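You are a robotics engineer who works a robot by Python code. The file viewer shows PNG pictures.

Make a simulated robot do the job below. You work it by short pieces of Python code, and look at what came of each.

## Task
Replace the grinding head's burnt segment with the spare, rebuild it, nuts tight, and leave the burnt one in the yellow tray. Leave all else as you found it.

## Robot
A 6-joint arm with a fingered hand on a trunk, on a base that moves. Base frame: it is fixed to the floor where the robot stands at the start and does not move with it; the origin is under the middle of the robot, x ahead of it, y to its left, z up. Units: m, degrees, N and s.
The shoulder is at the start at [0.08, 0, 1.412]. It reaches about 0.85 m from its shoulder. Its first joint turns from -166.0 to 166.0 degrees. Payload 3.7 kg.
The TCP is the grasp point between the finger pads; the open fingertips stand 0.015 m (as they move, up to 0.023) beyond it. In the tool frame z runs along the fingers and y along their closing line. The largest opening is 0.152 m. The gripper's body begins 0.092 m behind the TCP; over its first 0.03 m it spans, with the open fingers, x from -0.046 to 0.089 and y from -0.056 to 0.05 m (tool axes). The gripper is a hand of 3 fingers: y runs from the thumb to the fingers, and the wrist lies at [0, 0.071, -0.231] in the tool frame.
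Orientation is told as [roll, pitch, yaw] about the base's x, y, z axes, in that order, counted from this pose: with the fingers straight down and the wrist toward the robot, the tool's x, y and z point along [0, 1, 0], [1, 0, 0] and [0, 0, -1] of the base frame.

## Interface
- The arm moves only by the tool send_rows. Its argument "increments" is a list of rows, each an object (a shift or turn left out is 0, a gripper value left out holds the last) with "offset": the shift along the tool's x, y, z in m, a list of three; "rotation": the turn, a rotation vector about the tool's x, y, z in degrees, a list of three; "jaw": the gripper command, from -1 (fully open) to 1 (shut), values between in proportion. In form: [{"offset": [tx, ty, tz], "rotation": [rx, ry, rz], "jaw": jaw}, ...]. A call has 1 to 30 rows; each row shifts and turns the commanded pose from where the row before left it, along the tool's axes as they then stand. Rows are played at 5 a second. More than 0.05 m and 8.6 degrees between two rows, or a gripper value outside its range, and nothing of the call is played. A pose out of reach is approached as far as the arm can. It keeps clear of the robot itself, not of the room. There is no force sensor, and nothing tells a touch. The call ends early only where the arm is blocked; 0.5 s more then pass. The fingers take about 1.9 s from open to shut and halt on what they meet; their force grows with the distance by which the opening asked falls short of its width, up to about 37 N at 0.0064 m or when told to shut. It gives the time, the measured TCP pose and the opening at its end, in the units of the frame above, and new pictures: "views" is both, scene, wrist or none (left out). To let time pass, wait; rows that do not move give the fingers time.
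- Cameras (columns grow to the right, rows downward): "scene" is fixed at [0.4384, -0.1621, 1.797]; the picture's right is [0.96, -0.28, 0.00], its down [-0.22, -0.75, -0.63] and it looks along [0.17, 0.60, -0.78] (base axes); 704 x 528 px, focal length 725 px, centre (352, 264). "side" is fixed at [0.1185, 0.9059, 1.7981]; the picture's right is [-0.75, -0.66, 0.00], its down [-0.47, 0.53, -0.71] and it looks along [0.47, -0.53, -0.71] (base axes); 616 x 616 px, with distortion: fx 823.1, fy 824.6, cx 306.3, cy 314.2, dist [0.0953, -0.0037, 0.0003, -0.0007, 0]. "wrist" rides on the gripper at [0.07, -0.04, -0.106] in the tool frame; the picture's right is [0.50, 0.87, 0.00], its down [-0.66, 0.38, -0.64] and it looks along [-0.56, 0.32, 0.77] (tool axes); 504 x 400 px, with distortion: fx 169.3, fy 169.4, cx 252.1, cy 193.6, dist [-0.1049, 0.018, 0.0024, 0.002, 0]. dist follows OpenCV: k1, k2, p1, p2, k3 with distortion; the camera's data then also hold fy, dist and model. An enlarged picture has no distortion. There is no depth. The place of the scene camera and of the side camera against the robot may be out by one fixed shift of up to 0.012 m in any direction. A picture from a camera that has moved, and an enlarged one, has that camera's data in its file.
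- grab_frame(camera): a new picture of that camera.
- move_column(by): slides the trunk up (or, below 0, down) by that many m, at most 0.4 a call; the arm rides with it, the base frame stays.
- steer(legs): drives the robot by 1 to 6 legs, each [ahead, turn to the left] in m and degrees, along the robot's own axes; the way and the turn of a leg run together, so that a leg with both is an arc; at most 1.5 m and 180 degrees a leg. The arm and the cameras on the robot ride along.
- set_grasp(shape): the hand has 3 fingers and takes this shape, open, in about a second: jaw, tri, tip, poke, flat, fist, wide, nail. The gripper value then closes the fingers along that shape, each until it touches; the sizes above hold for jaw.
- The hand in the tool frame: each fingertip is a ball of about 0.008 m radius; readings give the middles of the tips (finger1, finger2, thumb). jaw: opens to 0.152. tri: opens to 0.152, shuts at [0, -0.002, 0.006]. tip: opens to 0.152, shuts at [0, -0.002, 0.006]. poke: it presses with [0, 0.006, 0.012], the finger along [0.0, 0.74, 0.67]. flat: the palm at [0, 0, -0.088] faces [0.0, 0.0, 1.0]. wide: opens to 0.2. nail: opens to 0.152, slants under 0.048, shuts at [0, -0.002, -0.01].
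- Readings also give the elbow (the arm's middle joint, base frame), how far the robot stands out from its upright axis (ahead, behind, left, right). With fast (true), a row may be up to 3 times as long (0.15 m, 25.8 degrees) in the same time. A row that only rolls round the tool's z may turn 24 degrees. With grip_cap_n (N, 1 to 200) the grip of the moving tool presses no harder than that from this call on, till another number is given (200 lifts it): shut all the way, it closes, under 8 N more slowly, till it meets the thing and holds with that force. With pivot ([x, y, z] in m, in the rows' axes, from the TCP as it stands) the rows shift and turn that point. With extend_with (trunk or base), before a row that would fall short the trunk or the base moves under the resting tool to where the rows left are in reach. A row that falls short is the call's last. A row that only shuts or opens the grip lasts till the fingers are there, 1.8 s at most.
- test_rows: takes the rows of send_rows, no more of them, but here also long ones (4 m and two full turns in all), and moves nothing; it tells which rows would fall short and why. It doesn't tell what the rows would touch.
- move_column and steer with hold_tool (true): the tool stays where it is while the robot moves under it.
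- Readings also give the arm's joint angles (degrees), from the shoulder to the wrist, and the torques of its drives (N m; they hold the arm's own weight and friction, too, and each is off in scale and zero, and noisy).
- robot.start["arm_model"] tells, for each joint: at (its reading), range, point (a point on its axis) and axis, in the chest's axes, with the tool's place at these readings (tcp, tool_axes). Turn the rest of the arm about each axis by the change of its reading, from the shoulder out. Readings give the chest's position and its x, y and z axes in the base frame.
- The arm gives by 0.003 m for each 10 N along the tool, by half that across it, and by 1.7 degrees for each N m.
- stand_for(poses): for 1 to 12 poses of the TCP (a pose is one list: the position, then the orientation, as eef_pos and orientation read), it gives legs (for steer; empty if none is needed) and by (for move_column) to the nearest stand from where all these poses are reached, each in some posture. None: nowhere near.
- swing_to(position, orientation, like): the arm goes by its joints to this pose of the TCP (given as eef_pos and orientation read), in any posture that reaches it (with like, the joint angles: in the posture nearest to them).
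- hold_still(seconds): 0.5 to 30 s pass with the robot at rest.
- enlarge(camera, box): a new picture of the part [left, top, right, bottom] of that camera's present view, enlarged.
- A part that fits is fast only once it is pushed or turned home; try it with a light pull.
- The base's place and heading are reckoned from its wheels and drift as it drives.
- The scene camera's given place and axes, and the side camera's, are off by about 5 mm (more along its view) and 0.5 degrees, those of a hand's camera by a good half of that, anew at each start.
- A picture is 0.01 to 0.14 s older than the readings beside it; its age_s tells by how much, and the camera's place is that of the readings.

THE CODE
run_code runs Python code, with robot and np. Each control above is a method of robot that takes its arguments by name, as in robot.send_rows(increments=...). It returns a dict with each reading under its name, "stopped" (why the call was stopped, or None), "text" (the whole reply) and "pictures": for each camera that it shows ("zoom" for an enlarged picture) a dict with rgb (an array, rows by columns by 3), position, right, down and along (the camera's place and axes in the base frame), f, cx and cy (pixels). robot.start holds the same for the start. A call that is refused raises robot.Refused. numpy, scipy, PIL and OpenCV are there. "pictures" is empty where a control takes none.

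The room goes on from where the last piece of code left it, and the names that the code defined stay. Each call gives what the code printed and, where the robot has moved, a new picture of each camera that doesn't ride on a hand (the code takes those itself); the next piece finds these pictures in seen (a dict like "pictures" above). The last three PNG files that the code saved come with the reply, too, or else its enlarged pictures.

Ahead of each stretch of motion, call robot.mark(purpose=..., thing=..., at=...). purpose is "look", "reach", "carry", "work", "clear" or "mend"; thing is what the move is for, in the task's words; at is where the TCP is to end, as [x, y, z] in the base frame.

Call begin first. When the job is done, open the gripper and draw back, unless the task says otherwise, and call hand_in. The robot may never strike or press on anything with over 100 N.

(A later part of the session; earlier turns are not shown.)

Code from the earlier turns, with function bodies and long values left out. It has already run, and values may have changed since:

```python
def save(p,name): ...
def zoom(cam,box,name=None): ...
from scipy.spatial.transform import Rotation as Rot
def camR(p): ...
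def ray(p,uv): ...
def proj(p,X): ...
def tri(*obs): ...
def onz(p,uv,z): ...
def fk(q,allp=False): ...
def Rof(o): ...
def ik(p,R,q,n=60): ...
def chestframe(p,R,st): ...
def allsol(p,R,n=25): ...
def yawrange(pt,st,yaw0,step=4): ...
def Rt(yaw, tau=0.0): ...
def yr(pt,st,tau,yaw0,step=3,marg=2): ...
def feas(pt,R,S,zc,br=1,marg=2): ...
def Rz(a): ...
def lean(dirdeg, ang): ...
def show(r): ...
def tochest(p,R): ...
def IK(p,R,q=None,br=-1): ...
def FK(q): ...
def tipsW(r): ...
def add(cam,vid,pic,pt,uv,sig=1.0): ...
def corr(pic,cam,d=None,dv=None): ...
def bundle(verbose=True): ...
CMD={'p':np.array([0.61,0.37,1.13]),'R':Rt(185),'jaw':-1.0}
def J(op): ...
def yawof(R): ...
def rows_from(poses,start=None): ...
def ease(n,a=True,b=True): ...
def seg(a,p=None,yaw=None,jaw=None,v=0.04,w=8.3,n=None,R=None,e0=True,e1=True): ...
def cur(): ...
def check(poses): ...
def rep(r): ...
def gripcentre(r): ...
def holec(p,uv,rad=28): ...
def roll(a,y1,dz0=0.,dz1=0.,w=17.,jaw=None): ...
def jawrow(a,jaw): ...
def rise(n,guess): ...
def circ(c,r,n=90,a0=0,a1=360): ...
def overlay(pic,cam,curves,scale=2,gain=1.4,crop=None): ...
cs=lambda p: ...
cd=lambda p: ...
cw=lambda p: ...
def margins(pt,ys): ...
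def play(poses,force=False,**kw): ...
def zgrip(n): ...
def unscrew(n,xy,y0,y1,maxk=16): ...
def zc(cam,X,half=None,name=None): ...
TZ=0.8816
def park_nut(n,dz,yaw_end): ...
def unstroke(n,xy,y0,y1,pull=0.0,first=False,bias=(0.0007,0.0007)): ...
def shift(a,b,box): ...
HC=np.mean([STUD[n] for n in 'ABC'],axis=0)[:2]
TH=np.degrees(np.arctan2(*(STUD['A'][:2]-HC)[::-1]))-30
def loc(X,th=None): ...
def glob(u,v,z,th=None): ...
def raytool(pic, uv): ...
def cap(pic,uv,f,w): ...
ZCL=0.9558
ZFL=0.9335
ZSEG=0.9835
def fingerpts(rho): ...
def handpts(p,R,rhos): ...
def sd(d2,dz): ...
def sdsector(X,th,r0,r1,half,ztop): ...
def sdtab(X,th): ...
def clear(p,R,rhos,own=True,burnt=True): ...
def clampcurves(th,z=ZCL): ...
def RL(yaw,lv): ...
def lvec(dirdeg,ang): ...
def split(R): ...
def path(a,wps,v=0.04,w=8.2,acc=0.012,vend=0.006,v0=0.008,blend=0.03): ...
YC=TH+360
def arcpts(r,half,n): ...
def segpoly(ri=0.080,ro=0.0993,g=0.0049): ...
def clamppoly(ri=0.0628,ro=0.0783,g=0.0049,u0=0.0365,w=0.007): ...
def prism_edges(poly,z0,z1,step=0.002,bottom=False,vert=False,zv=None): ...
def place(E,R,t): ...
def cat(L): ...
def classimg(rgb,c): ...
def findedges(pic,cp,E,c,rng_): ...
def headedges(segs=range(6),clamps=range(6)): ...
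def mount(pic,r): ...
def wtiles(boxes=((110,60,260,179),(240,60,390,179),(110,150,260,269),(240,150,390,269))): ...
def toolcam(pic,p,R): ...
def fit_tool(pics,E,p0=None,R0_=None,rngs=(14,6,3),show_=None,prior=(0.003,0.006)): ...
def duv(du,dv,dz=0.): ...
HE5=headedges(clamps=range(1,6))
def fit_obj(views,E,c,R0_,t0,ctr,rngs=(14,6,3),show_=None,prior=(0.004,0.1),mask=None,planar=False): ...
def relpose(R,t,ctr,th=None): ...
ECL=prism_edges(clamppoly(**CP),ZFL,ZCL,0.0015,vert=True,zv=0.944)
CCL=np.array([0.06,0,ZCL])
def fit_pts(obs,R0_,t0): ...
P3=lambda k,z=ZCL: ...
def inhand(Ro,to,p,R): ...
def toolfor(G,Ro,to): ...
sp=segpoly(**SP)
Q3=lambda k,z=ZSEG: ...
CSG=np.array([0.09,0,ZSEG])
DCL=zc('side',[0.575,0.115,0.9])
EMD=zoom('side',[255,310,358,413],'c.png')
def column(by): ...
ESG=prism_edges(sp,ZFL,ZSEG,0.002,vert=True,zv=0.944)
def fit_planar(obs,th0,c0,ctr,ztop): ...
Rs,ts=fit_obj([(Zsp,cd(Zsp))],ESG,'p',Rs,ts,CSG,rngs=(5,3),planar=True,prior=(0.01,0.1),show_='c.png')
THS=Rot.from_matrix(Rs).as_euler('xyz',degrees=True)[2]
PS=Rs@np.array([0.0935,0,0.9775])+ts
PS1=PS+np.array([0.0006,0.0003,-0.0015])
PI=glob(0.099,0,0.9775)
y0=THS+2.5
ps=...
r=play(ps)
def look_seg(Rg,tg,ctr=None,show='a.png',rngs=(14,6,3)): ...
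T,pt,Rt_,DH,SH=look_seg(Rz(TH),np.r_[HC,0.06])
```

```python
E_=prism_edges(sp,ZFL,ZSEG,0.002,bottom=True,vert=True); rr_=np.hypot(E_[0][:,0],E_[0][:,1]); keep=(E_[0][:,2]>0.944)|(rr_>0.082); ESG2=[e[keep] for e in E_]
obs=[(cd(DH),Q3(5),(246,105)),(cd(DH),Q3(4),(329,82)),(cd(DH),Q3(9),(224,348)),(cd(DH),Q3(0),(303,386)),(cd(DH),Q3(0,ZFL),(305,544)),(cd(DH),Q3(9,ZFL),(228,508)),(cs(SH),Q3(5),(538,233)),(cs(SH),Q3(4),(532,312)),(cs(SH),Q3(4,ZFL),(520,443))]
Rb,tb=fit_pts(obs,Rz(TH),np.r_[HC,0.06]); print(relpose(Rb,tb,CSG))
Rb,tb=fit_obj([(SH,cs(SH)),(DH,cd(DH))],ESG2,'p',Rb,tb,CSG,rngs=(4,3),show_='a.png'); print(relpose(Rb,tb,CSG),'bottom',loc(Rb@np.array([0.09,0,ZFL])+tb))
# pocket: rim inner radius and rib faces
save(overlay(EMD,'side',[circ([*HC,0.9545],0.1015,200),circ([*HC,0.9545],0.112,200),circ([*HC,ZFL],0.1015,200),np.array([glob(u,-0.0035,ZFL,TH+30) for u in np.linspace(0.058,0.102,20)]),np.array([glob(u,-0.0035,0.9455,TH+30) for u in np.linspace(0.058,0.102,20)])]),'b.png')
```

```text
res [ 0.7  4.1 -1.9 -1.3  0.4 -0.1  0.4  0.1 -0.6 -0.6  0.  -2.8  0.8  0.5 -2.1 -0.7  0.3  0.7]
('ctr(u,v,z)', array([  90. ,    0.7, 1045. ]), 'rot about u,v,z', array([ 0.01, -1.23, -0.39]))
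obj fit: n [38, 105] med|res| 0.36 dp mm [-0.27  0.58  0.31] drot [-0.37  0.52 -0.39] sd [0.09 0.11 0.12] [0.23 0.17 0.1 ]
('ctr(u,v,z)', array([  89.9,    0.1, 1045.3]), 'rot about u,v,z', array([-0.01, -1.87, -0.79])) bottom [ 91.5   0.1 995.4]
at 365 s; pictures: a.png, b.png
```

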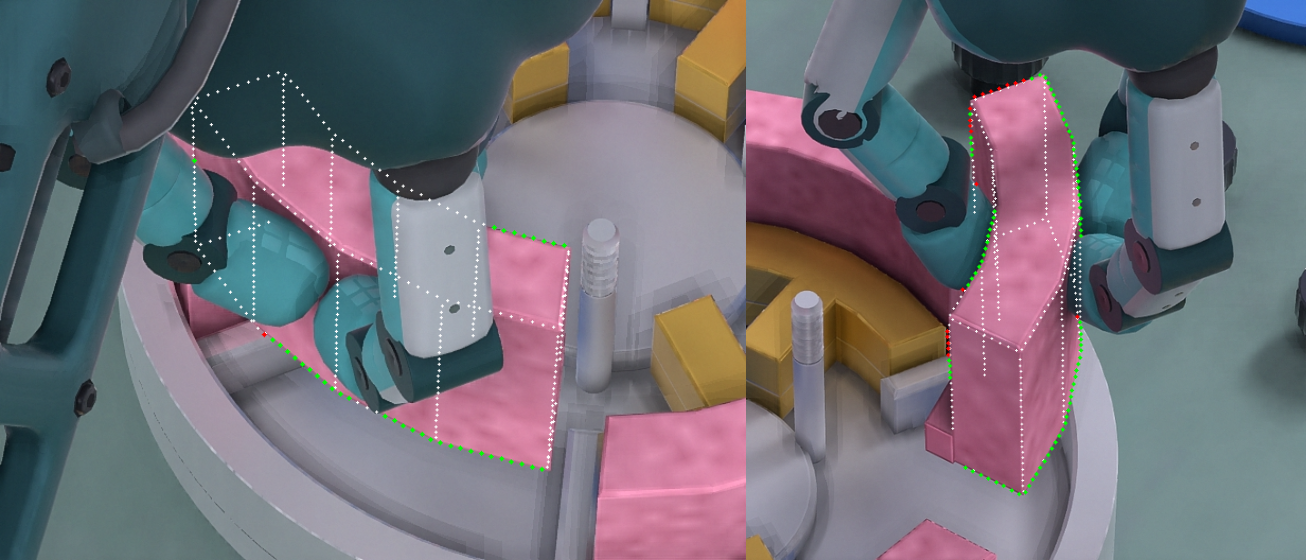

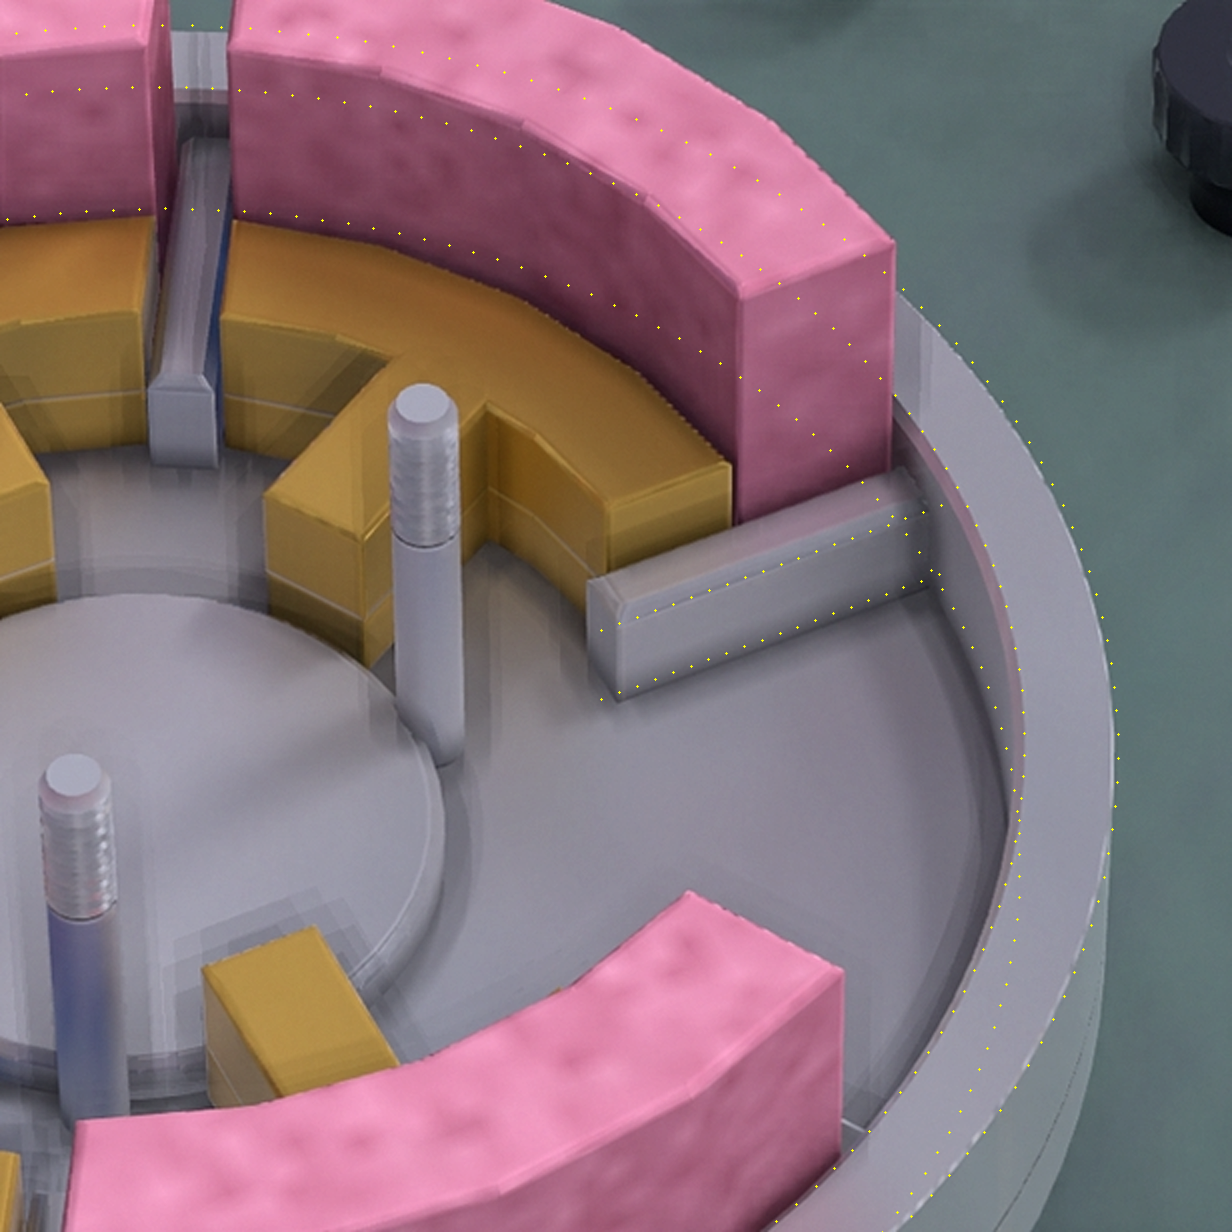

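```python
def goal_tool(Ro,to,Rg,tg):
    """commanded pose that takes the held object from (Ro,to) to (Rg,tg)"""
    D=Rg@Ro.T; return D@(CMD['p']-to)+tg,D@CMD['R']
Rg=Rz(TH); tg=np.r_[HC,0]+duv(-0.0003,0,0.025)
Rb_=Rot.from_rotvec(Rz(TH)@np.radians([0,0.2,0.1])).as_matrix()@Rb; tb_=Rb@CSG+tb-Rb_@CSG
p1,R1=goal_tool(Rb_,tb_,Rg,tg); print(p1,split(R1))
ps=seg(cur(),p1,R=R1,v=0.009); print(len(ps),check(ps)); r=play(ps); print(r['fingertips'])
c=glob(0.088,0,0.985); DH=zc('side',c); SH=zc('scene',c)
Rb,tb=fit_obj([(SH,cs(SH)),(DH,cd(DH))],ESG2,'p',Rg,tg,CSG,rngs=(8,4,3),show_='a.png'); print(relpose(Rb,tb,CSG),'bottom',loc(Rb@np.array([0.09,0,ZFL])+tb))
```

```text
[0.5735 0.3397 1.0004] (np.float64(218.14166842029437), array([ 1.0122, -1.3273]))
7 (5.4, 0, array([ -47.,   11.,    0.,  113.,  -10.,  -85., -167.]))
t367.1 cmd [0.5735 0.3397 1.0004] yaw 218.1 | err mm [ 1.5 -1.5  1. ] deg [-0.1  0.3 -0.2] gap 0.0255 tipr [10.6 11.4 23. ] tipz [2.1 2.2 5.8] chz 1.4762
    q [-46.3, 8.0, 0.0, 108.9, -10.3, -76.7, -165.9] tq [0.03, 9.71, 0.63, 5.42, -0.19, 0.89, 0.04]
[[0.0092, 0.0052, 0.0021], [-0.0101, 0.0053, 0.0022], [-0.0004, -0.023, 0.0058]]
obj fit: n [31, 97] med|res| 0.31 dp mm [ 0.48 -1.25  0.89] drot [-0.07  0.63 -0.29] sd [0.1  0.14 0.13] [0.23 0.17 0.11]
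('ctr(u,v,z)', array([  90.1,    1.3, 1009.4]), 'rot about u,v,z', array([-0.33, -0.54, -0.29])) bottom [ 90.6   1.  959.4]
at 367 s; pictures: scene, side, a.png
```

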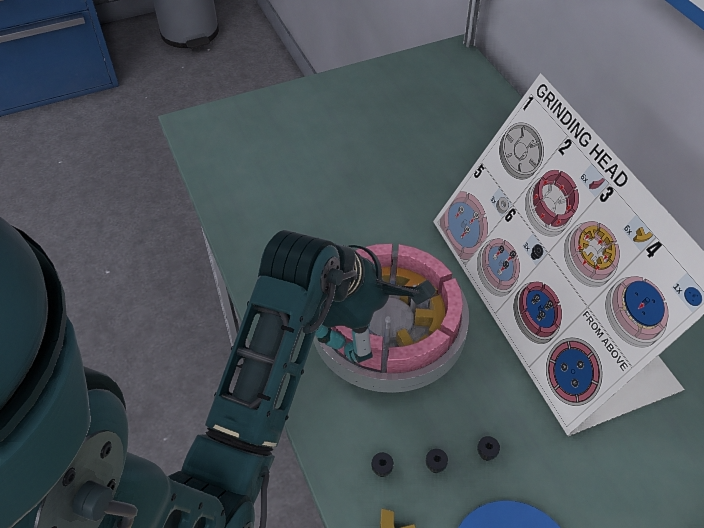

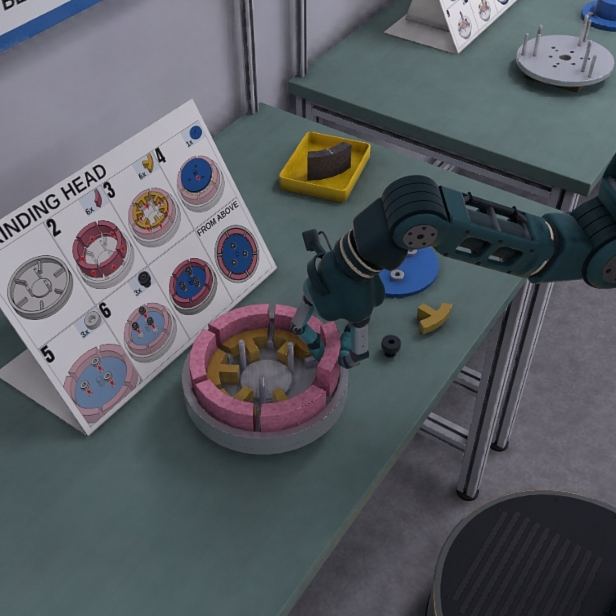

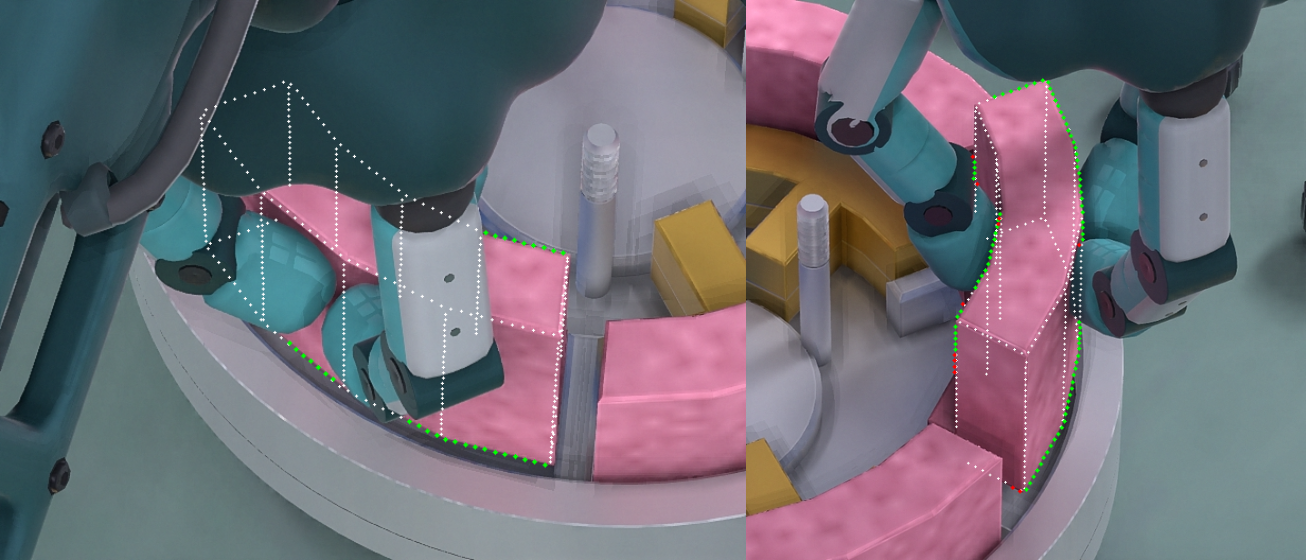

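```python
p1=CMD['p']+duv(-0.0007,-0.0010,-0.003)
ps=[(p1,CMD['R'],CMD['jaw'])]; ps+=seg(ps[-1],p1+[0,0,-0.014],v=0.004,e0=False); r=play(ps); print(r['fingertips'])
c=glob(0.088,0,0.975); DH=zc('side',c); SH=zc('scene',c)
Rb,tb=fit_obj([(SH,cs(SH)),(DH,cd(DH))],ESG2,'p',Rg,np.r_[HC,0.009],CSG,rngs=(6,4,3),show_='a.png'); print(relpose(Rb,tb,CSG),'bottom',loc(Rb@np.array([0.09,0,ZFL])+tb))
```

```text
t368.8 cmd [0.5735 0.341  0.9834] yaw 218.1 | err mm [ 1.5 -0.7  1. ] deg [-0.1  0.3 -0.2] gap 0.0255 tipr [11.6 11.4 23. ] tipz [2.  2.2 5.8] chz 1.4762
    q [-46.4, 7.5, 0.0, 105.8, -10.5, -73.2, -165.1] tq [-0.71, 10.13, 0.42, 5.38, -0.22, 1.13, 0.01]
[[0.0097, 0.0063, 0.002], [-0.0101, 0.0053, 0.0022], [-0.0004, -0.023, 0.0058]]
obj fit: n [8, 71] med|res| 0.32 dp mm [0.76 1.12 0.34] drot [ 0.34  0.62 -0.47] sd [0.16 0.16 0.23] [0.36 0.22 0.12]
('ctr(u,v,z)', array([ 88.7,  -0.4, 992.8]), 'rot about u,v,z', array([-0.65, -0.28, -0.47])) bottom [ 89.   -1.  942.8]
at 369 s; pictures: scene, side, a.png
```

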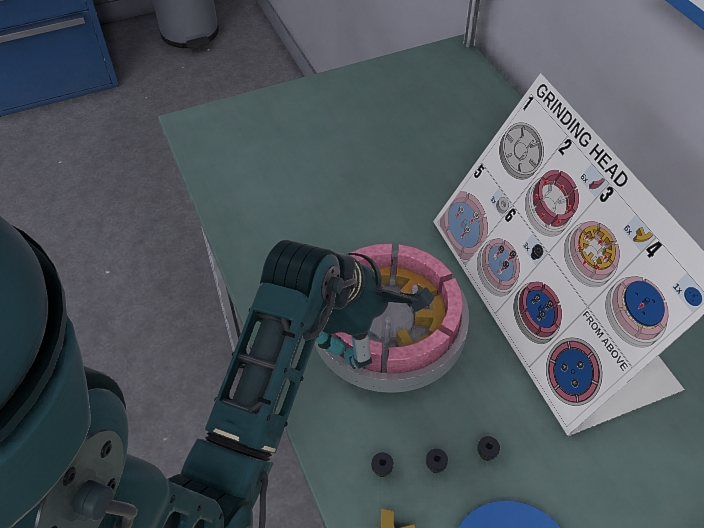

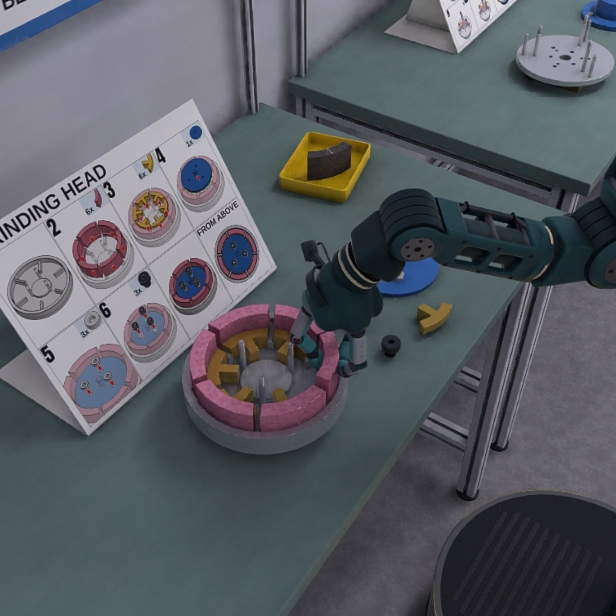

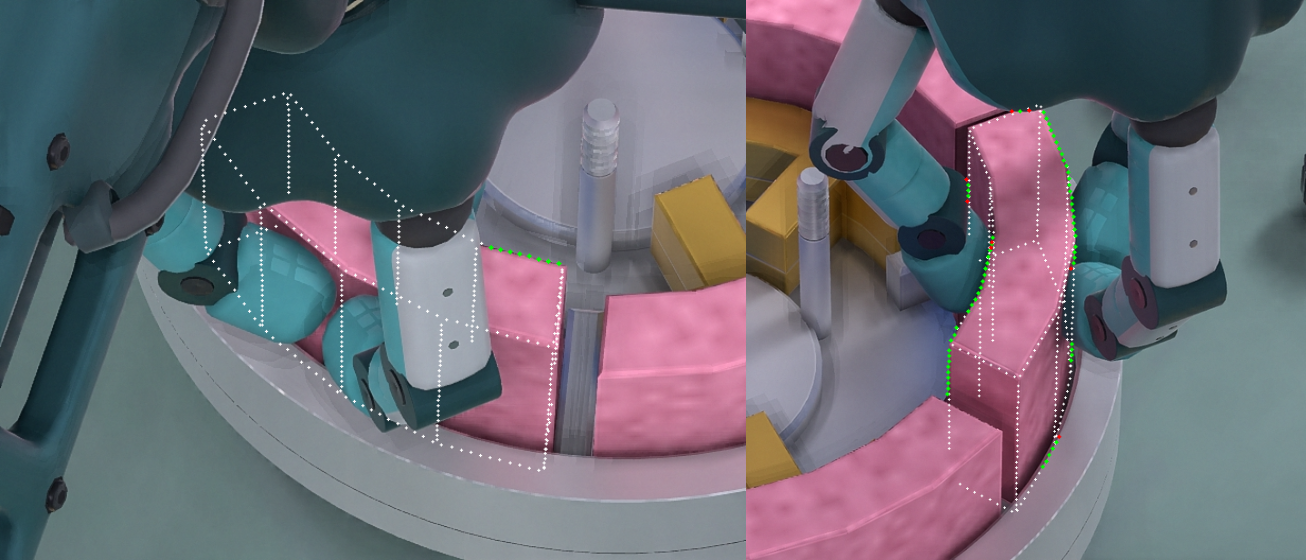

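```python
p1=CMD['p']+duv(0.0018,0.0003,-0.0122)
ps=seg(cur(),p1,v=0.0035); ps.append(ps[-1]); r=play(ps); print(r['fingertips'])
c=glob(0.088,0,0.97); DH=zc('side',c); SH=zc('scene',c)
Rb,tb=fit_obj([(SH,cs(SH)),(DH,cd(DH))],ESG2,'p',Rg,np.r_[HC,0.0],CSG,rngs=(6,4,3),show_='a.png'); print(relpose(Rb,tb,CSG),'bottom',loc(Rb@np.array([0.09,0,ZFL])+tb))
if abs((Rb@CSG+tb)[2]-ZSEG)<0.0012:
    robot.mark(purpose='clear',thing='spare segment',at=(CMD['p']+[0,0,0.05]).tolist())
    r=play(jawrow(cur(),J(0.047))); print(r['fingertips']); DH=zc('side',c,name='b.png'); SH=zc('scene',c,name='c.png')
    Rb,tb=fit_obj([(SH,cs(SH)),(DH,cd(DH))],ESG2,'p',Rg,np.r_[HC,0.0],CSG,rngs=(6,4,3)); print(relpose(Rb,tb,CSG),'bottom',loc(Rb@np.array([0.09,0,ZFL])+tb))
```

```text
t370.5 cmd [0.5722 0.3396 0.9712] yaw 218.1 | err mm [1.8 0.6 4.4] deg [ 0.2 -0.1  0.1] gap 0.0259 tipr [11.6 11.4 23. ] tipz [2.  2.2 5.8] chz 1.4766
    q [-46.5, 6.7, 0.0, 104.5, -10.7, -70.6, -164.8] tq [-0.43, 6.08, 0.8, 3.01, -0.13, 0.61, 0.06]
[[0.0097, 0.0063, 0.002], [-0.0101, 0.0053, 0.0022], [-0.0004, -0.023, 0.0058]]
obj fit: n [9, 64] med|res| 0.27 dp mm [-0.49  0.62  0.56] drot [ 0.43  0.16 -0.35] sd [0.18 0.18 0.25] [0.46 0.31 0.11]
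('ctr(u,v,z)', array([ 90. ,  -0.8, 984.1]), 'rot about u,v,z', array([-0.44,  0.14, -0.35])) bottom [ 89.9  -1.2 934.1]
t371.9 cmd [0.5722 0.3396 0.9712] yaw 218.1 | err mm [ 0.6 -1.6  0.8] deg [ 0.2 -0.   0.1] gap 0.0471 tipr [30.9 31.4 32.3] tipz [6.4 5.9 6. ] chz 1.4762
    q [-46.6, 6.5, 0.0, 104.1, -10.8, -70.1, -164.7] tq [-0.1, 8.81, 0.44, 4.21, -0.16, 0.67, 0.02]
[[0.0266, 0.0157, 0.0064], [-0.0268, 0.0164, 0.0059], [-0.0009, -0.0323, 0.006]]
obj fit: n [10, 45] med|res| 0.29 dp mm [ 1.5  -1.51  1.05] drot [0.23 1.67 1.65] sd [0.25 0.25 0.32] [0.53 0.48 0.21]
('ctr(u,v,z)', array([ 89.7,   2.1, 984.5]), 'rot about u,v,z', array([-1.2 , -1.19,  1.65])) bottom [ 90.8   1.1 934.6]
at 372 s; pictures: scene, side, a.png, b.png, c.png
```

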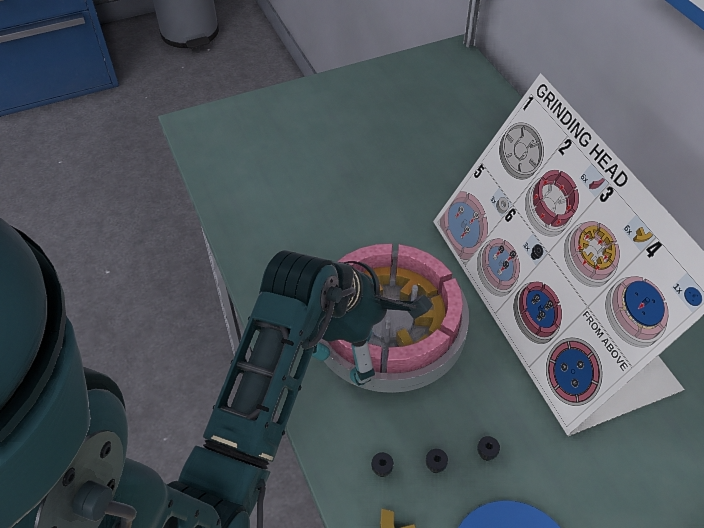

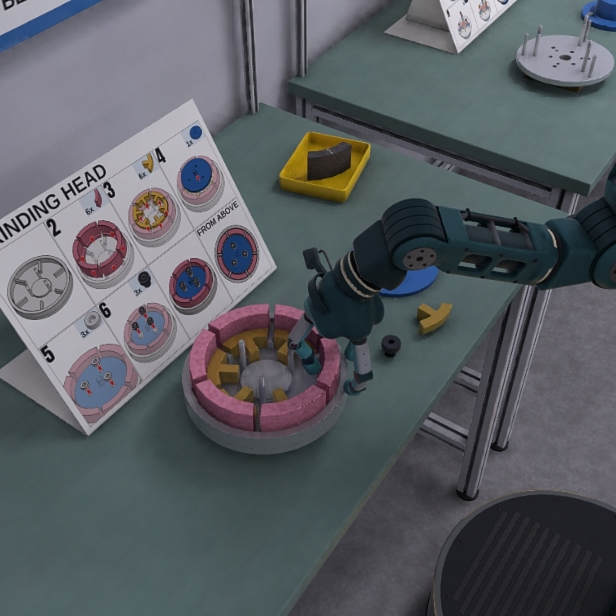

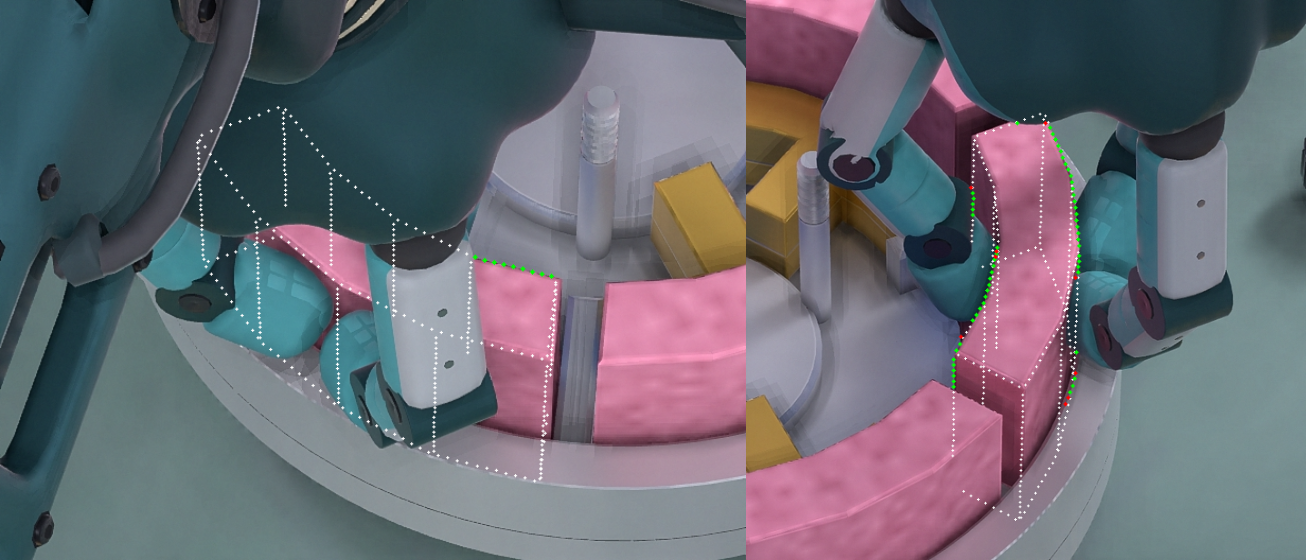

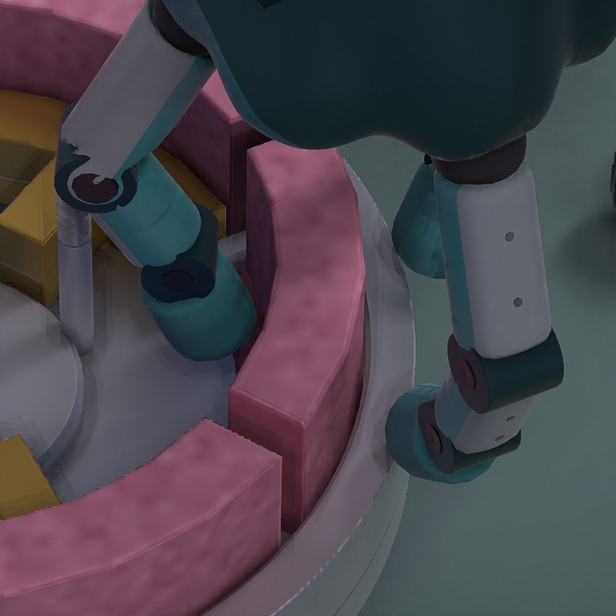

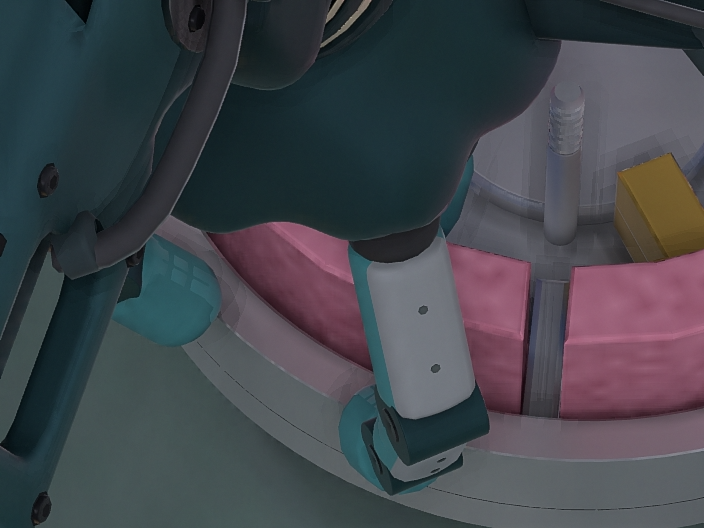

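```python
R1=Rz(178); t1=np.array([0.573,0.115,TZ+0.0228])-R1@CCL
Rk,tk=fit_obj([(DCL,cd(DCL))],ECL,'y',R1,t1,CCL,rngs=(12,5,3),planar=True,prior=(0.01,0.1),show_='a.png'); THK=Rot.from_matrix(Rk).as_euler('xyz',degrees=True)[2]%360; print(Rk@CCL+tk,THK)
LK=lvec(THK+180,10); RK=RL(THK,LK)
PK=Rk@np.array([0.0382,0,ZCL-0.005-0.0098*np.sin(np.radians(10))])+tk-RK@np.array([0,0,0.006]); print(PK)
robot.mark(purpose='reach',thing='yellow clamp on the table',at=PK.tolist())
ps=path(cur(),[(CMD['p']+[0,0,0.05],YC-3,None),([0.585,0.22,1.02],196,J(0.03),LK*0.6),(PK+[0,0,0.07],THK,J(0.024),LK),(PK+[0,0,0.018],THK,None,LK)],blend=[0.015,0.04,0.035],vend=0.004); print(len(ps),check(ps))
r=play(ps)
T=[zoom('wrist',[190,110,340,229])]
pt,Rt_=fit_tool(T,{'y':place(ECL,Rk,tk)},show_='b.png',prior=(0.003,0.003),rngs=(10,5,3))
print([np.round((Rk.T@(x-tk))*1000,1) for x in pt+np.array(r['fingertips'])@Rt_.T])
c=glob(0.088,0,0.97); DH=zc('side',c); SH=zc('scene',c)
Rb,tb=fit_obj([(SH,cs(SH)),(DH,cd(DH))],ESG2,'p',Rg,np.r_[HC,0.0],CSG,rngs=(6,4,3),show_='c.png'); print(relpose(Rb,tb,CSG),'bottom',loc(Rb@np.array([0.09,0,ZFL])+tb))
```

```text
obj fit: n [59] med|res| 0.35 dp mm [-0.84  0.76  0.  ] drot [-0.    0.   -0.11] sd [0.07 0.09 0.03] [0.02 0.02 0.18]
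[0.5722 0.1158 0.9044] 177.88644694383643
[0.595  0.1149 0.9036]
12 (8.0, 0, array([ -47.,    7.,    0.,  105.,  -11.,  -72., -164.]))
t374.8 cmd [0.595  0.1149 0.9216] yaw 177.9 | err mm [ 1.4 -1.6  0.9] deg [-0.1  0.   0.2] gap 0.0238 tipr [19.8 20.1 19.9] tipz [5.5 6.  5.3] chz 1.4762
    q [-13.0, -5.4, 0.0, 109.2, -11.2, -75.9, -158.1] tq [-0.07, 4.61, 0.57, 4.14, -0.11, 0.4, -0.02]
tool fit: n 35 med|res| 0.09 dp mm [-0.36  0.01  2.3 ] drot [0.   0.01 0.03] sd [0.24 0.2  0.29]
[array([ 48.7,  16.9, 971.7]), array([ 48.5, -17.4, 971.2]), array([ 18.8,   0.1, 966.6])]
obj fit: n [40, 56] med|res| 0.24 dp mm [ 0.24 -0.05  0.72] drot [0.58 0.03 0.26] sd [0.13 0.17 0.13] [0.27 0.22 0.16]
('ctr(u,v,z)', array([ 89.8,   0.2, 984.2]), 'rot about u,v,z', array([-0.48,  0.32,  0.26])) bottom [ 89.6  -0.2 934.2]
at 375 s; pictures: scene, side, a.png, b.png, c.png
```

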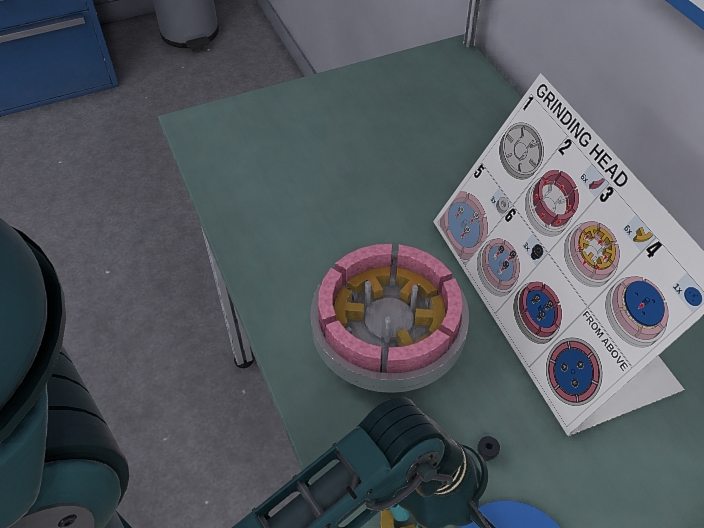

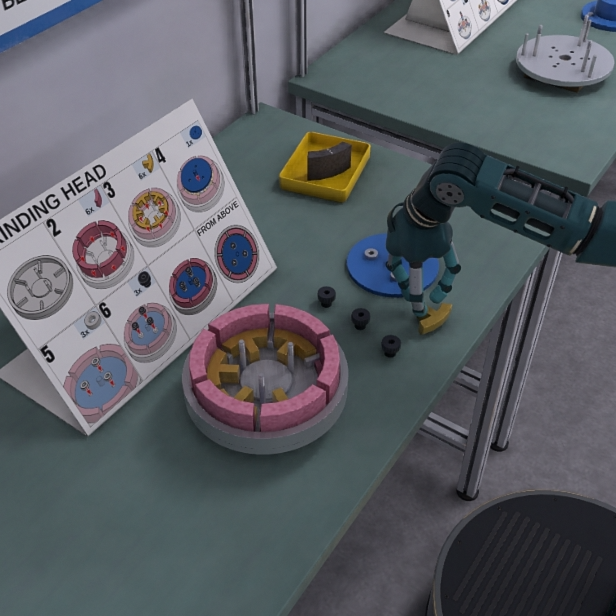

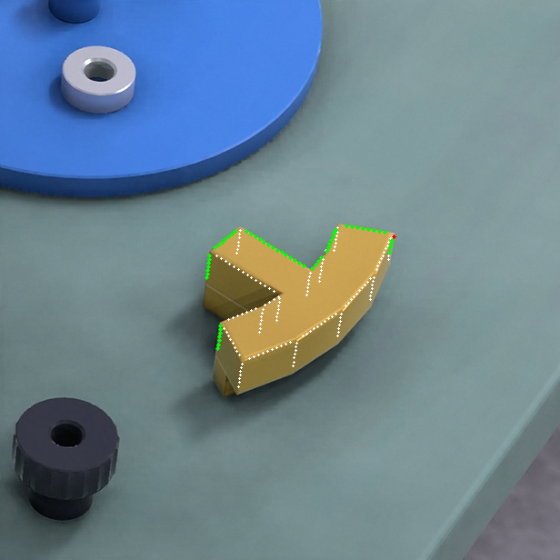

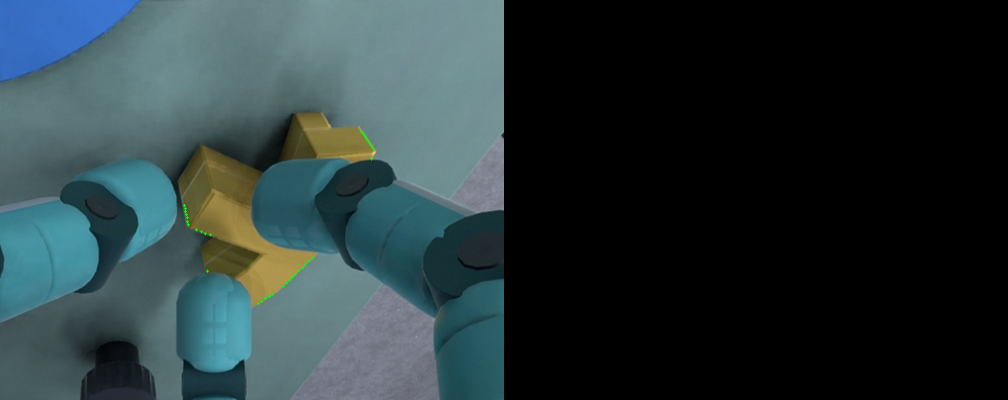

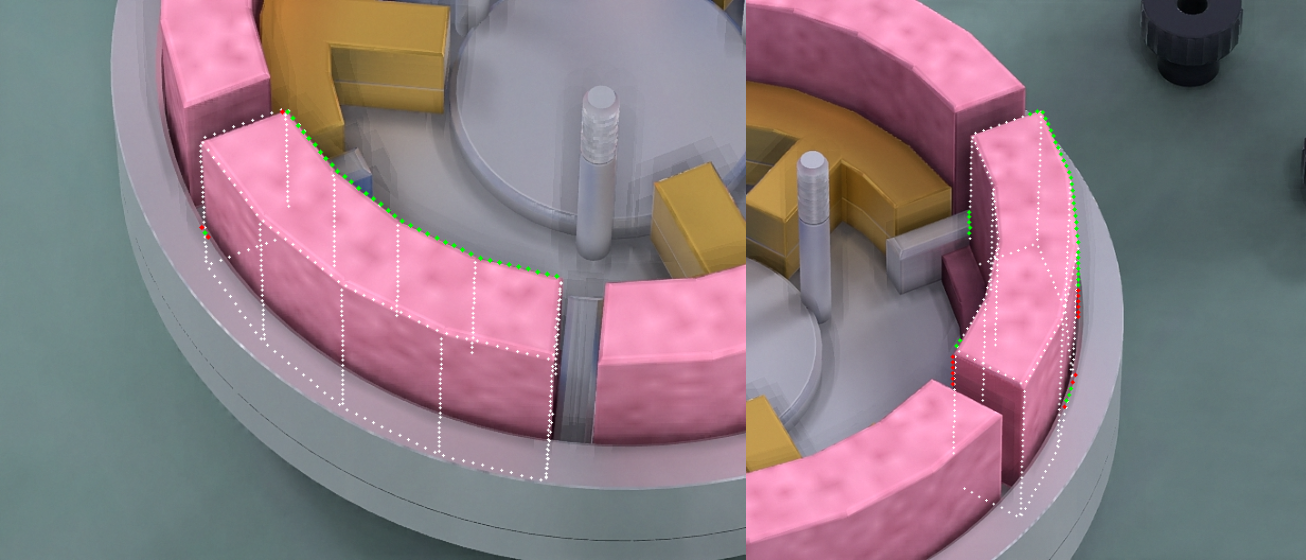

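```python
eu=Rk@np.array([1.,0,0])
p1=CMD['p']-eu*0.0008+[0,0,-0.0205]; p2=p1+eu*0.001+[0,0,-0.0012]
ps=seg(cur(),p1,v=0.007); ps+=[(p1,RK,J(0.019)),(p2,RK,J(0.019)),(p2,RK,1.0)]
r=play(ps,grip_cap_n=28); print(r['fingertips'])
Wz=zoom('wrist',[190,110,340,229],'a.png'); DH=zc('side',[0.58,0.115,0.905],name='b.png')
Rk2,tk2=fit_obj([(DH,cd(DH))],ECL,'y',Rk,tk,CCL,rngs=(8,4,3),planar=True); print(Rk2@CCL+tk2)
pt,Rt_=fit_tool([Wz],{'y':place(ECL,Rk2,tk2)},prior=(0.003,0.003),rngs=(10,5,3))
print([np.round((Rk2.T@(x-tk2))*1000,1) for x in pt+np.array(r['fingertips'])@Rt_.T])
```

```text
t378.7 cmd [0.5948 0.1149 0.8999] yaw 177.9 | err mm [ 1.4 -1.3 -0.7] deg [-0.1  0.   0.2] gap 0.0085 tipr [13.7 14.1  0.9] tipz [3.5 4.4 2.7] chz 1.4762
    q [-12.9, -5.5, 0.0, 104.4, -11.4, -71.1, -157.2] tq [-0.13, 6.15, 0.38, 4.48, -0.22, 0.51, -0.06]
[[0.0115, 0.0074, 0.0035], [-0.012, 0.0074, 0.0044], [-0.0002, -0.0009, 0.0027]]
obj fit: n [46] med|res| 0.39 dp mm [-4.11 -0.62 -0.  ] drot [-0.   -0.   -1.87] sd [0.14 0.1  0.03] [0.02 0.02 0.34]
[0.5681 0.1151 0.9044]
tool fit: n 44 med|res| 0.26 dp mm [ 1.73 -1.99 -0.99] drot [ 0.04  3.72 -1.67] sd [0.28 0.26 0.48]
[array([ 39.4,  11.8, 948.7]), array([ 39.7, -11.7, 947.8]), array([ 31.2,   0. , 947.5])]
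at 379 s; pictures: scene, side, a.png, b.png
```

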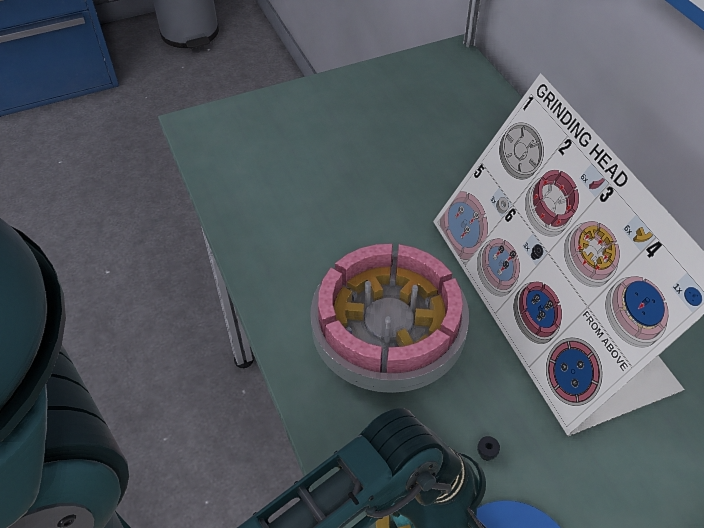

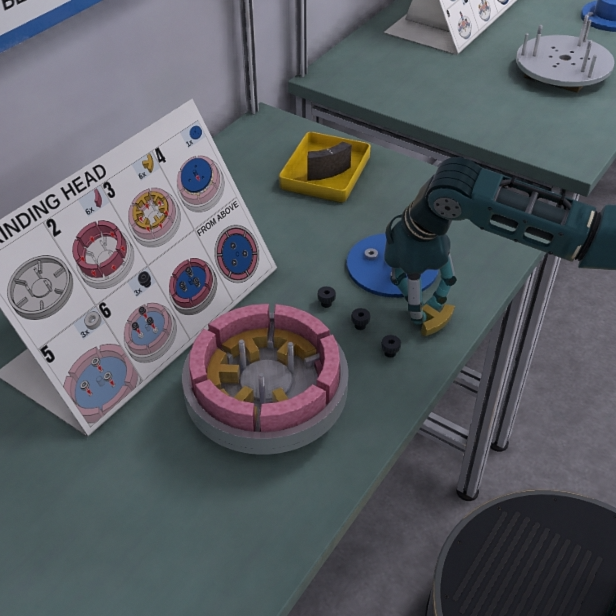

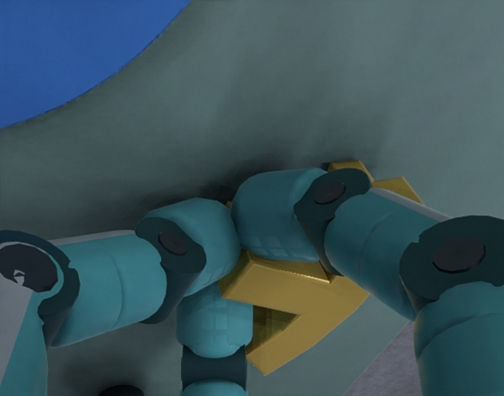

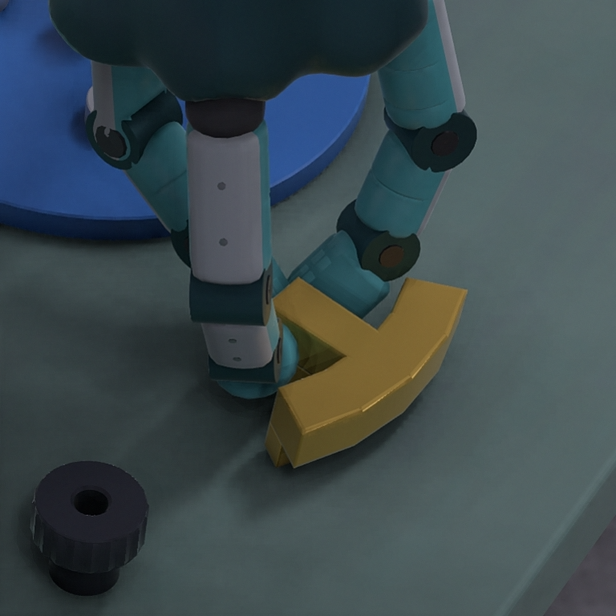

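```python
robot.mark(purpose='mend',thing='yellow clamp: grip it anew',at=(CMD['p']+eu*0.006).tolist())
r=play(jawrow(cur(),J(0.022))); print(r['fingertips'])
Wz=zoom('wrist',[190,110,340,229],'a.png'); DH=zc('side',[0.58,0.115,0.905],name='b.png')
Rk2,tk2=fit_obj([(DH,cd(DH))],ECL,'y',Rk2,tk2,CCL,rngs=(8,4,3),planar=True); print(Rk2@CCL+tk2,Rot.from_matrix(Rk2).as_euler('xyz',degrees=True))
pt,Rt_=fit_tool([Wz],{'y':place(ECL,Rk2,tk2)},prior=(0.003,0.002),rngs=(10,5,3),show_='c.png')
print([np.round((Rk2.T@(x-tk2))*1000,1) for x in pt+np.array(r['fingertips'])@Rt_.T])
for ln in (10,14):
    for u0 in (0.038,0.0395,0.041):
        R=lean(TH+180,ln)@Rt(TH+360); p=glob(u0,0,ZCL-0.0055-0.009*np.sin(np.radians(ln)))-R@np.array([0,0,0.006])
        print(ln,u0,[(rho,{k:float(v) for k,v in clear(p,R,[rho,rho,min(rho,15)])[0].items() if k in('arc','stud','seg','disc')}) for rho in (19,17.5,14)])
```

```text
t380.2 cmd [0.5948 0.1149 0.8999] yaw 177.9 | err mm [ 1.2 -1.1 -0.4] deg [-0.1  0.   0.2] gap 0.0227 tipr [21.2 20.6 18.9] tipz [5.9 6.3 6.4] chz 1.4762
    q [-13.0, -5.5, 0.0, 104.5, -11.4, -71.2, -157.2] tq [-0.33, 5.06, 0.22, 4.34, -0.07, 0.43, -0.02]
[[0.0183, 0.0108, 0.0059], [-0.0177, 0.0105, 0.0063], [-0.0005, -0.0189, 0.0064]]
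obj fit: n [47] med|res| 0.35 dp mm [0.04 0.74 0.  ] drot [-0.    0.    2.41] sd [0.11 0.09 0.03] [0.02 0.02 0.27]
[0.5681 0.1159 0.9044] [  0.0016   0.0006 178.4251]
tool fit: n 47 med|res| 0.15 dp mm [-0.12  0.64  1.29] drot [-0.01 -0.02  0.13] sd [0.45 0.48 0.47]
[array([ 45.2,  17.8, 948.7]), array([ 44.7, -18.2, 948.2]), array([ 15.9,  -0.8, 943. ])]
10 0.038 [(19, {'seg': 5.0, 'stud': 2.9, 'disc': 0.3, 'arc': -0.1}), (17.5, {'seg': 5.9, 'stud': 2.4, 'disc': 0.3, 'arc': 0.9}), (14, {'seg': 7.5, 'stud': 1.4, 'disc': 0.5, 'arc': 3.2})]
10 0.0395 [(19, {'seg': 3.8, 'stud': 4.3, 'disc': 0.3, 'arc': -1.2}), (17.5, {'seg': 4.6, 'stud': 3.9, 'disc': 0.3, 'arc': -0.3}), (14, {'seg': 6.4, 'stud': 2.9, 'disc': 0.5, 'arc': 2.0})]
10 0.041 [(19, {'seg': 2.6, 'stud': 5.8, 'disc': 0.3, 'arc': -2.4}), (17.5, {'seg': 3.4, 'stud': 5.3, 'disc': 0.3, 'arc': -1.5}), (14, {'seg': 5.3, 'stud': 4.4, 'disc': 0.5, 'arc': 0.7})]
14 0.038 [(19, {'seg': 7.2, 'stud': 2.7, 'disc': -1.3, 'arc': 0.6}), (17.5, {'seg': 8.1, 'stud': 2.2, 'disc': -1.3, 'arc': 1.6}), (14, {'seg': 9.8, 'stud': 0.9, 'disc': -1.1, 'arc': 4.0})]
14 0.0395 [(19, {'seg': 6.0, 'stud': 4.2, 'disc': -1.3, 'arc': -0.5}), (17.5, {'seg': 6.9, 'stud': 3.7, 'disc': -1.3, 'arc': 0.4}), (14, {'seg': 8.7, 'stud': 2.4, 'disc': -1.1, 'arc': 2.7})]
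14 0.041 [(19, {'seg': 4.8, 'stud': 5.7, 'disc': -1.3, 'arc': -1.8}), (17.5, {'seg': 5.7, 'stud': 5.2, 'disc': -1.3, 'arc': -0.8}), (14, {'seg': 7.6, 'stud': 3.9, 'disc': -1.1, 'arc': 1.4})]
at 380 s; pictures: scene, side, a.png, b.png, c.png
```

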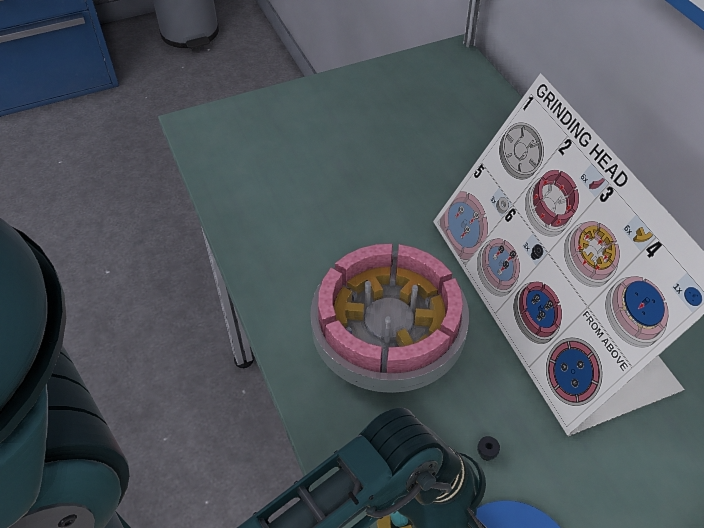

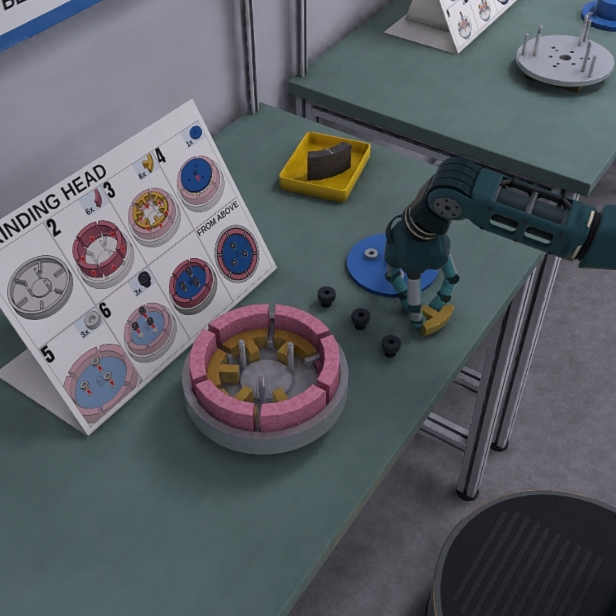

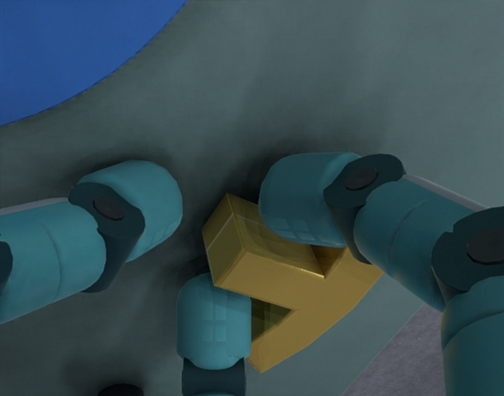

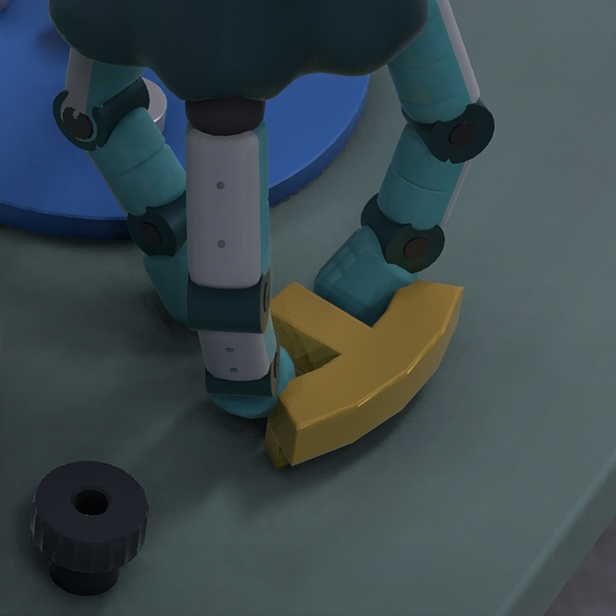

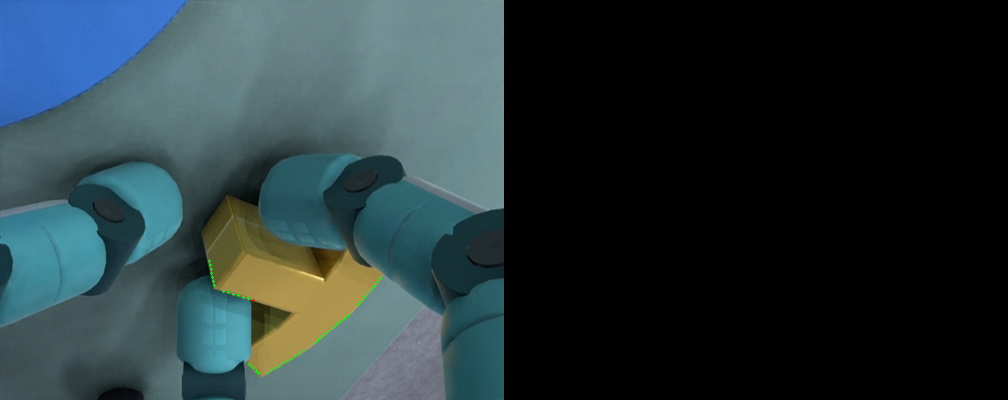

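```python
eu=Rk2@np.array([1.,0,0]); p1=CMD['p']+eu*0.0025+[0,0,0.0025]; p2=CMD['p']+eu*0.0048+[0,0,0.0022]
ps=[(p1,RK,J(0.019)),(p1,RK,J(0.019)),(p2,RK,J(0.019)),(p2,RK,J(0.015)),(p2,RK,J(0.010))]
r=play(ps); print(r['fingertips'])
Wz=zoom('wrist',[190,110,340,229],'a.png'); DH=zc('side',[0.58,0.115,0.905],name='b.png')
Rk3,tk3=fit_obj([(DH,cd(DH))],ECL,'y',Rk2,tk2,CCL,rngs=(8,4,3),planar=True); print(Rk3@CCL+tk3,Rot.from_matrix(Rk3).as_euler('xyz',degrees=True))
pt,Rt_=fit_tool([Wz],{'y':place(ECL,Rk3,tk3)},prior=(0.003,0.002),rngs=(10,5,3))
print([np.round((Rk3.T@(x-tk3))*1000,1) for x in pt+np.array(r['fingertips'])@Rt_.T])
```

```text
t381.6 cmd [0.59   0.1151 0.9021] yaw 177.9 | err mm [ 1.9 -1.  -0. ] deg [-0.1  0.1  0.2] gap 0.0178 tipr [15.  13.   5.1] tipz [4.1 4.2 0.3] chz 1.4762
    q [-13.3, -6.2, 0.0, 105.8, -11.5, -71.9, -156.9] tq [-0.18, 5.43, 0.12, 4.33, -0.19, 0.45, 0.0]
[[0.0131, 0.0074, 0.0041], [-0.011, 0.0069, 0.0042], [-0.0004, -0.0051, 0.0003]]
obj fit: n [55] med|res| 0.42 dp mm [-2.27 -0.29  0.  ] drot [-0.    0.   -1.47] sd [0.08 0.1  0.03] [0.02 0.02 0.19]
[0.5658 0.1156 0.9044] [  0.0026   0.0005 176.959 ]
tool fit: n 39 med|res| 0.31 dp mm [ 0.99 -0.32  2.83] drot [-0.05 -0.   -0.02] sd [0.44 0.26 0.4 ]
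[array([ 42.6,  12.7, 953.6]), array([ 42.5, -11.4, 953.4]), array([ 29.9,  -1. , 955.2])]
at 382 s; pictures: scene, side, a.png, b.png
```

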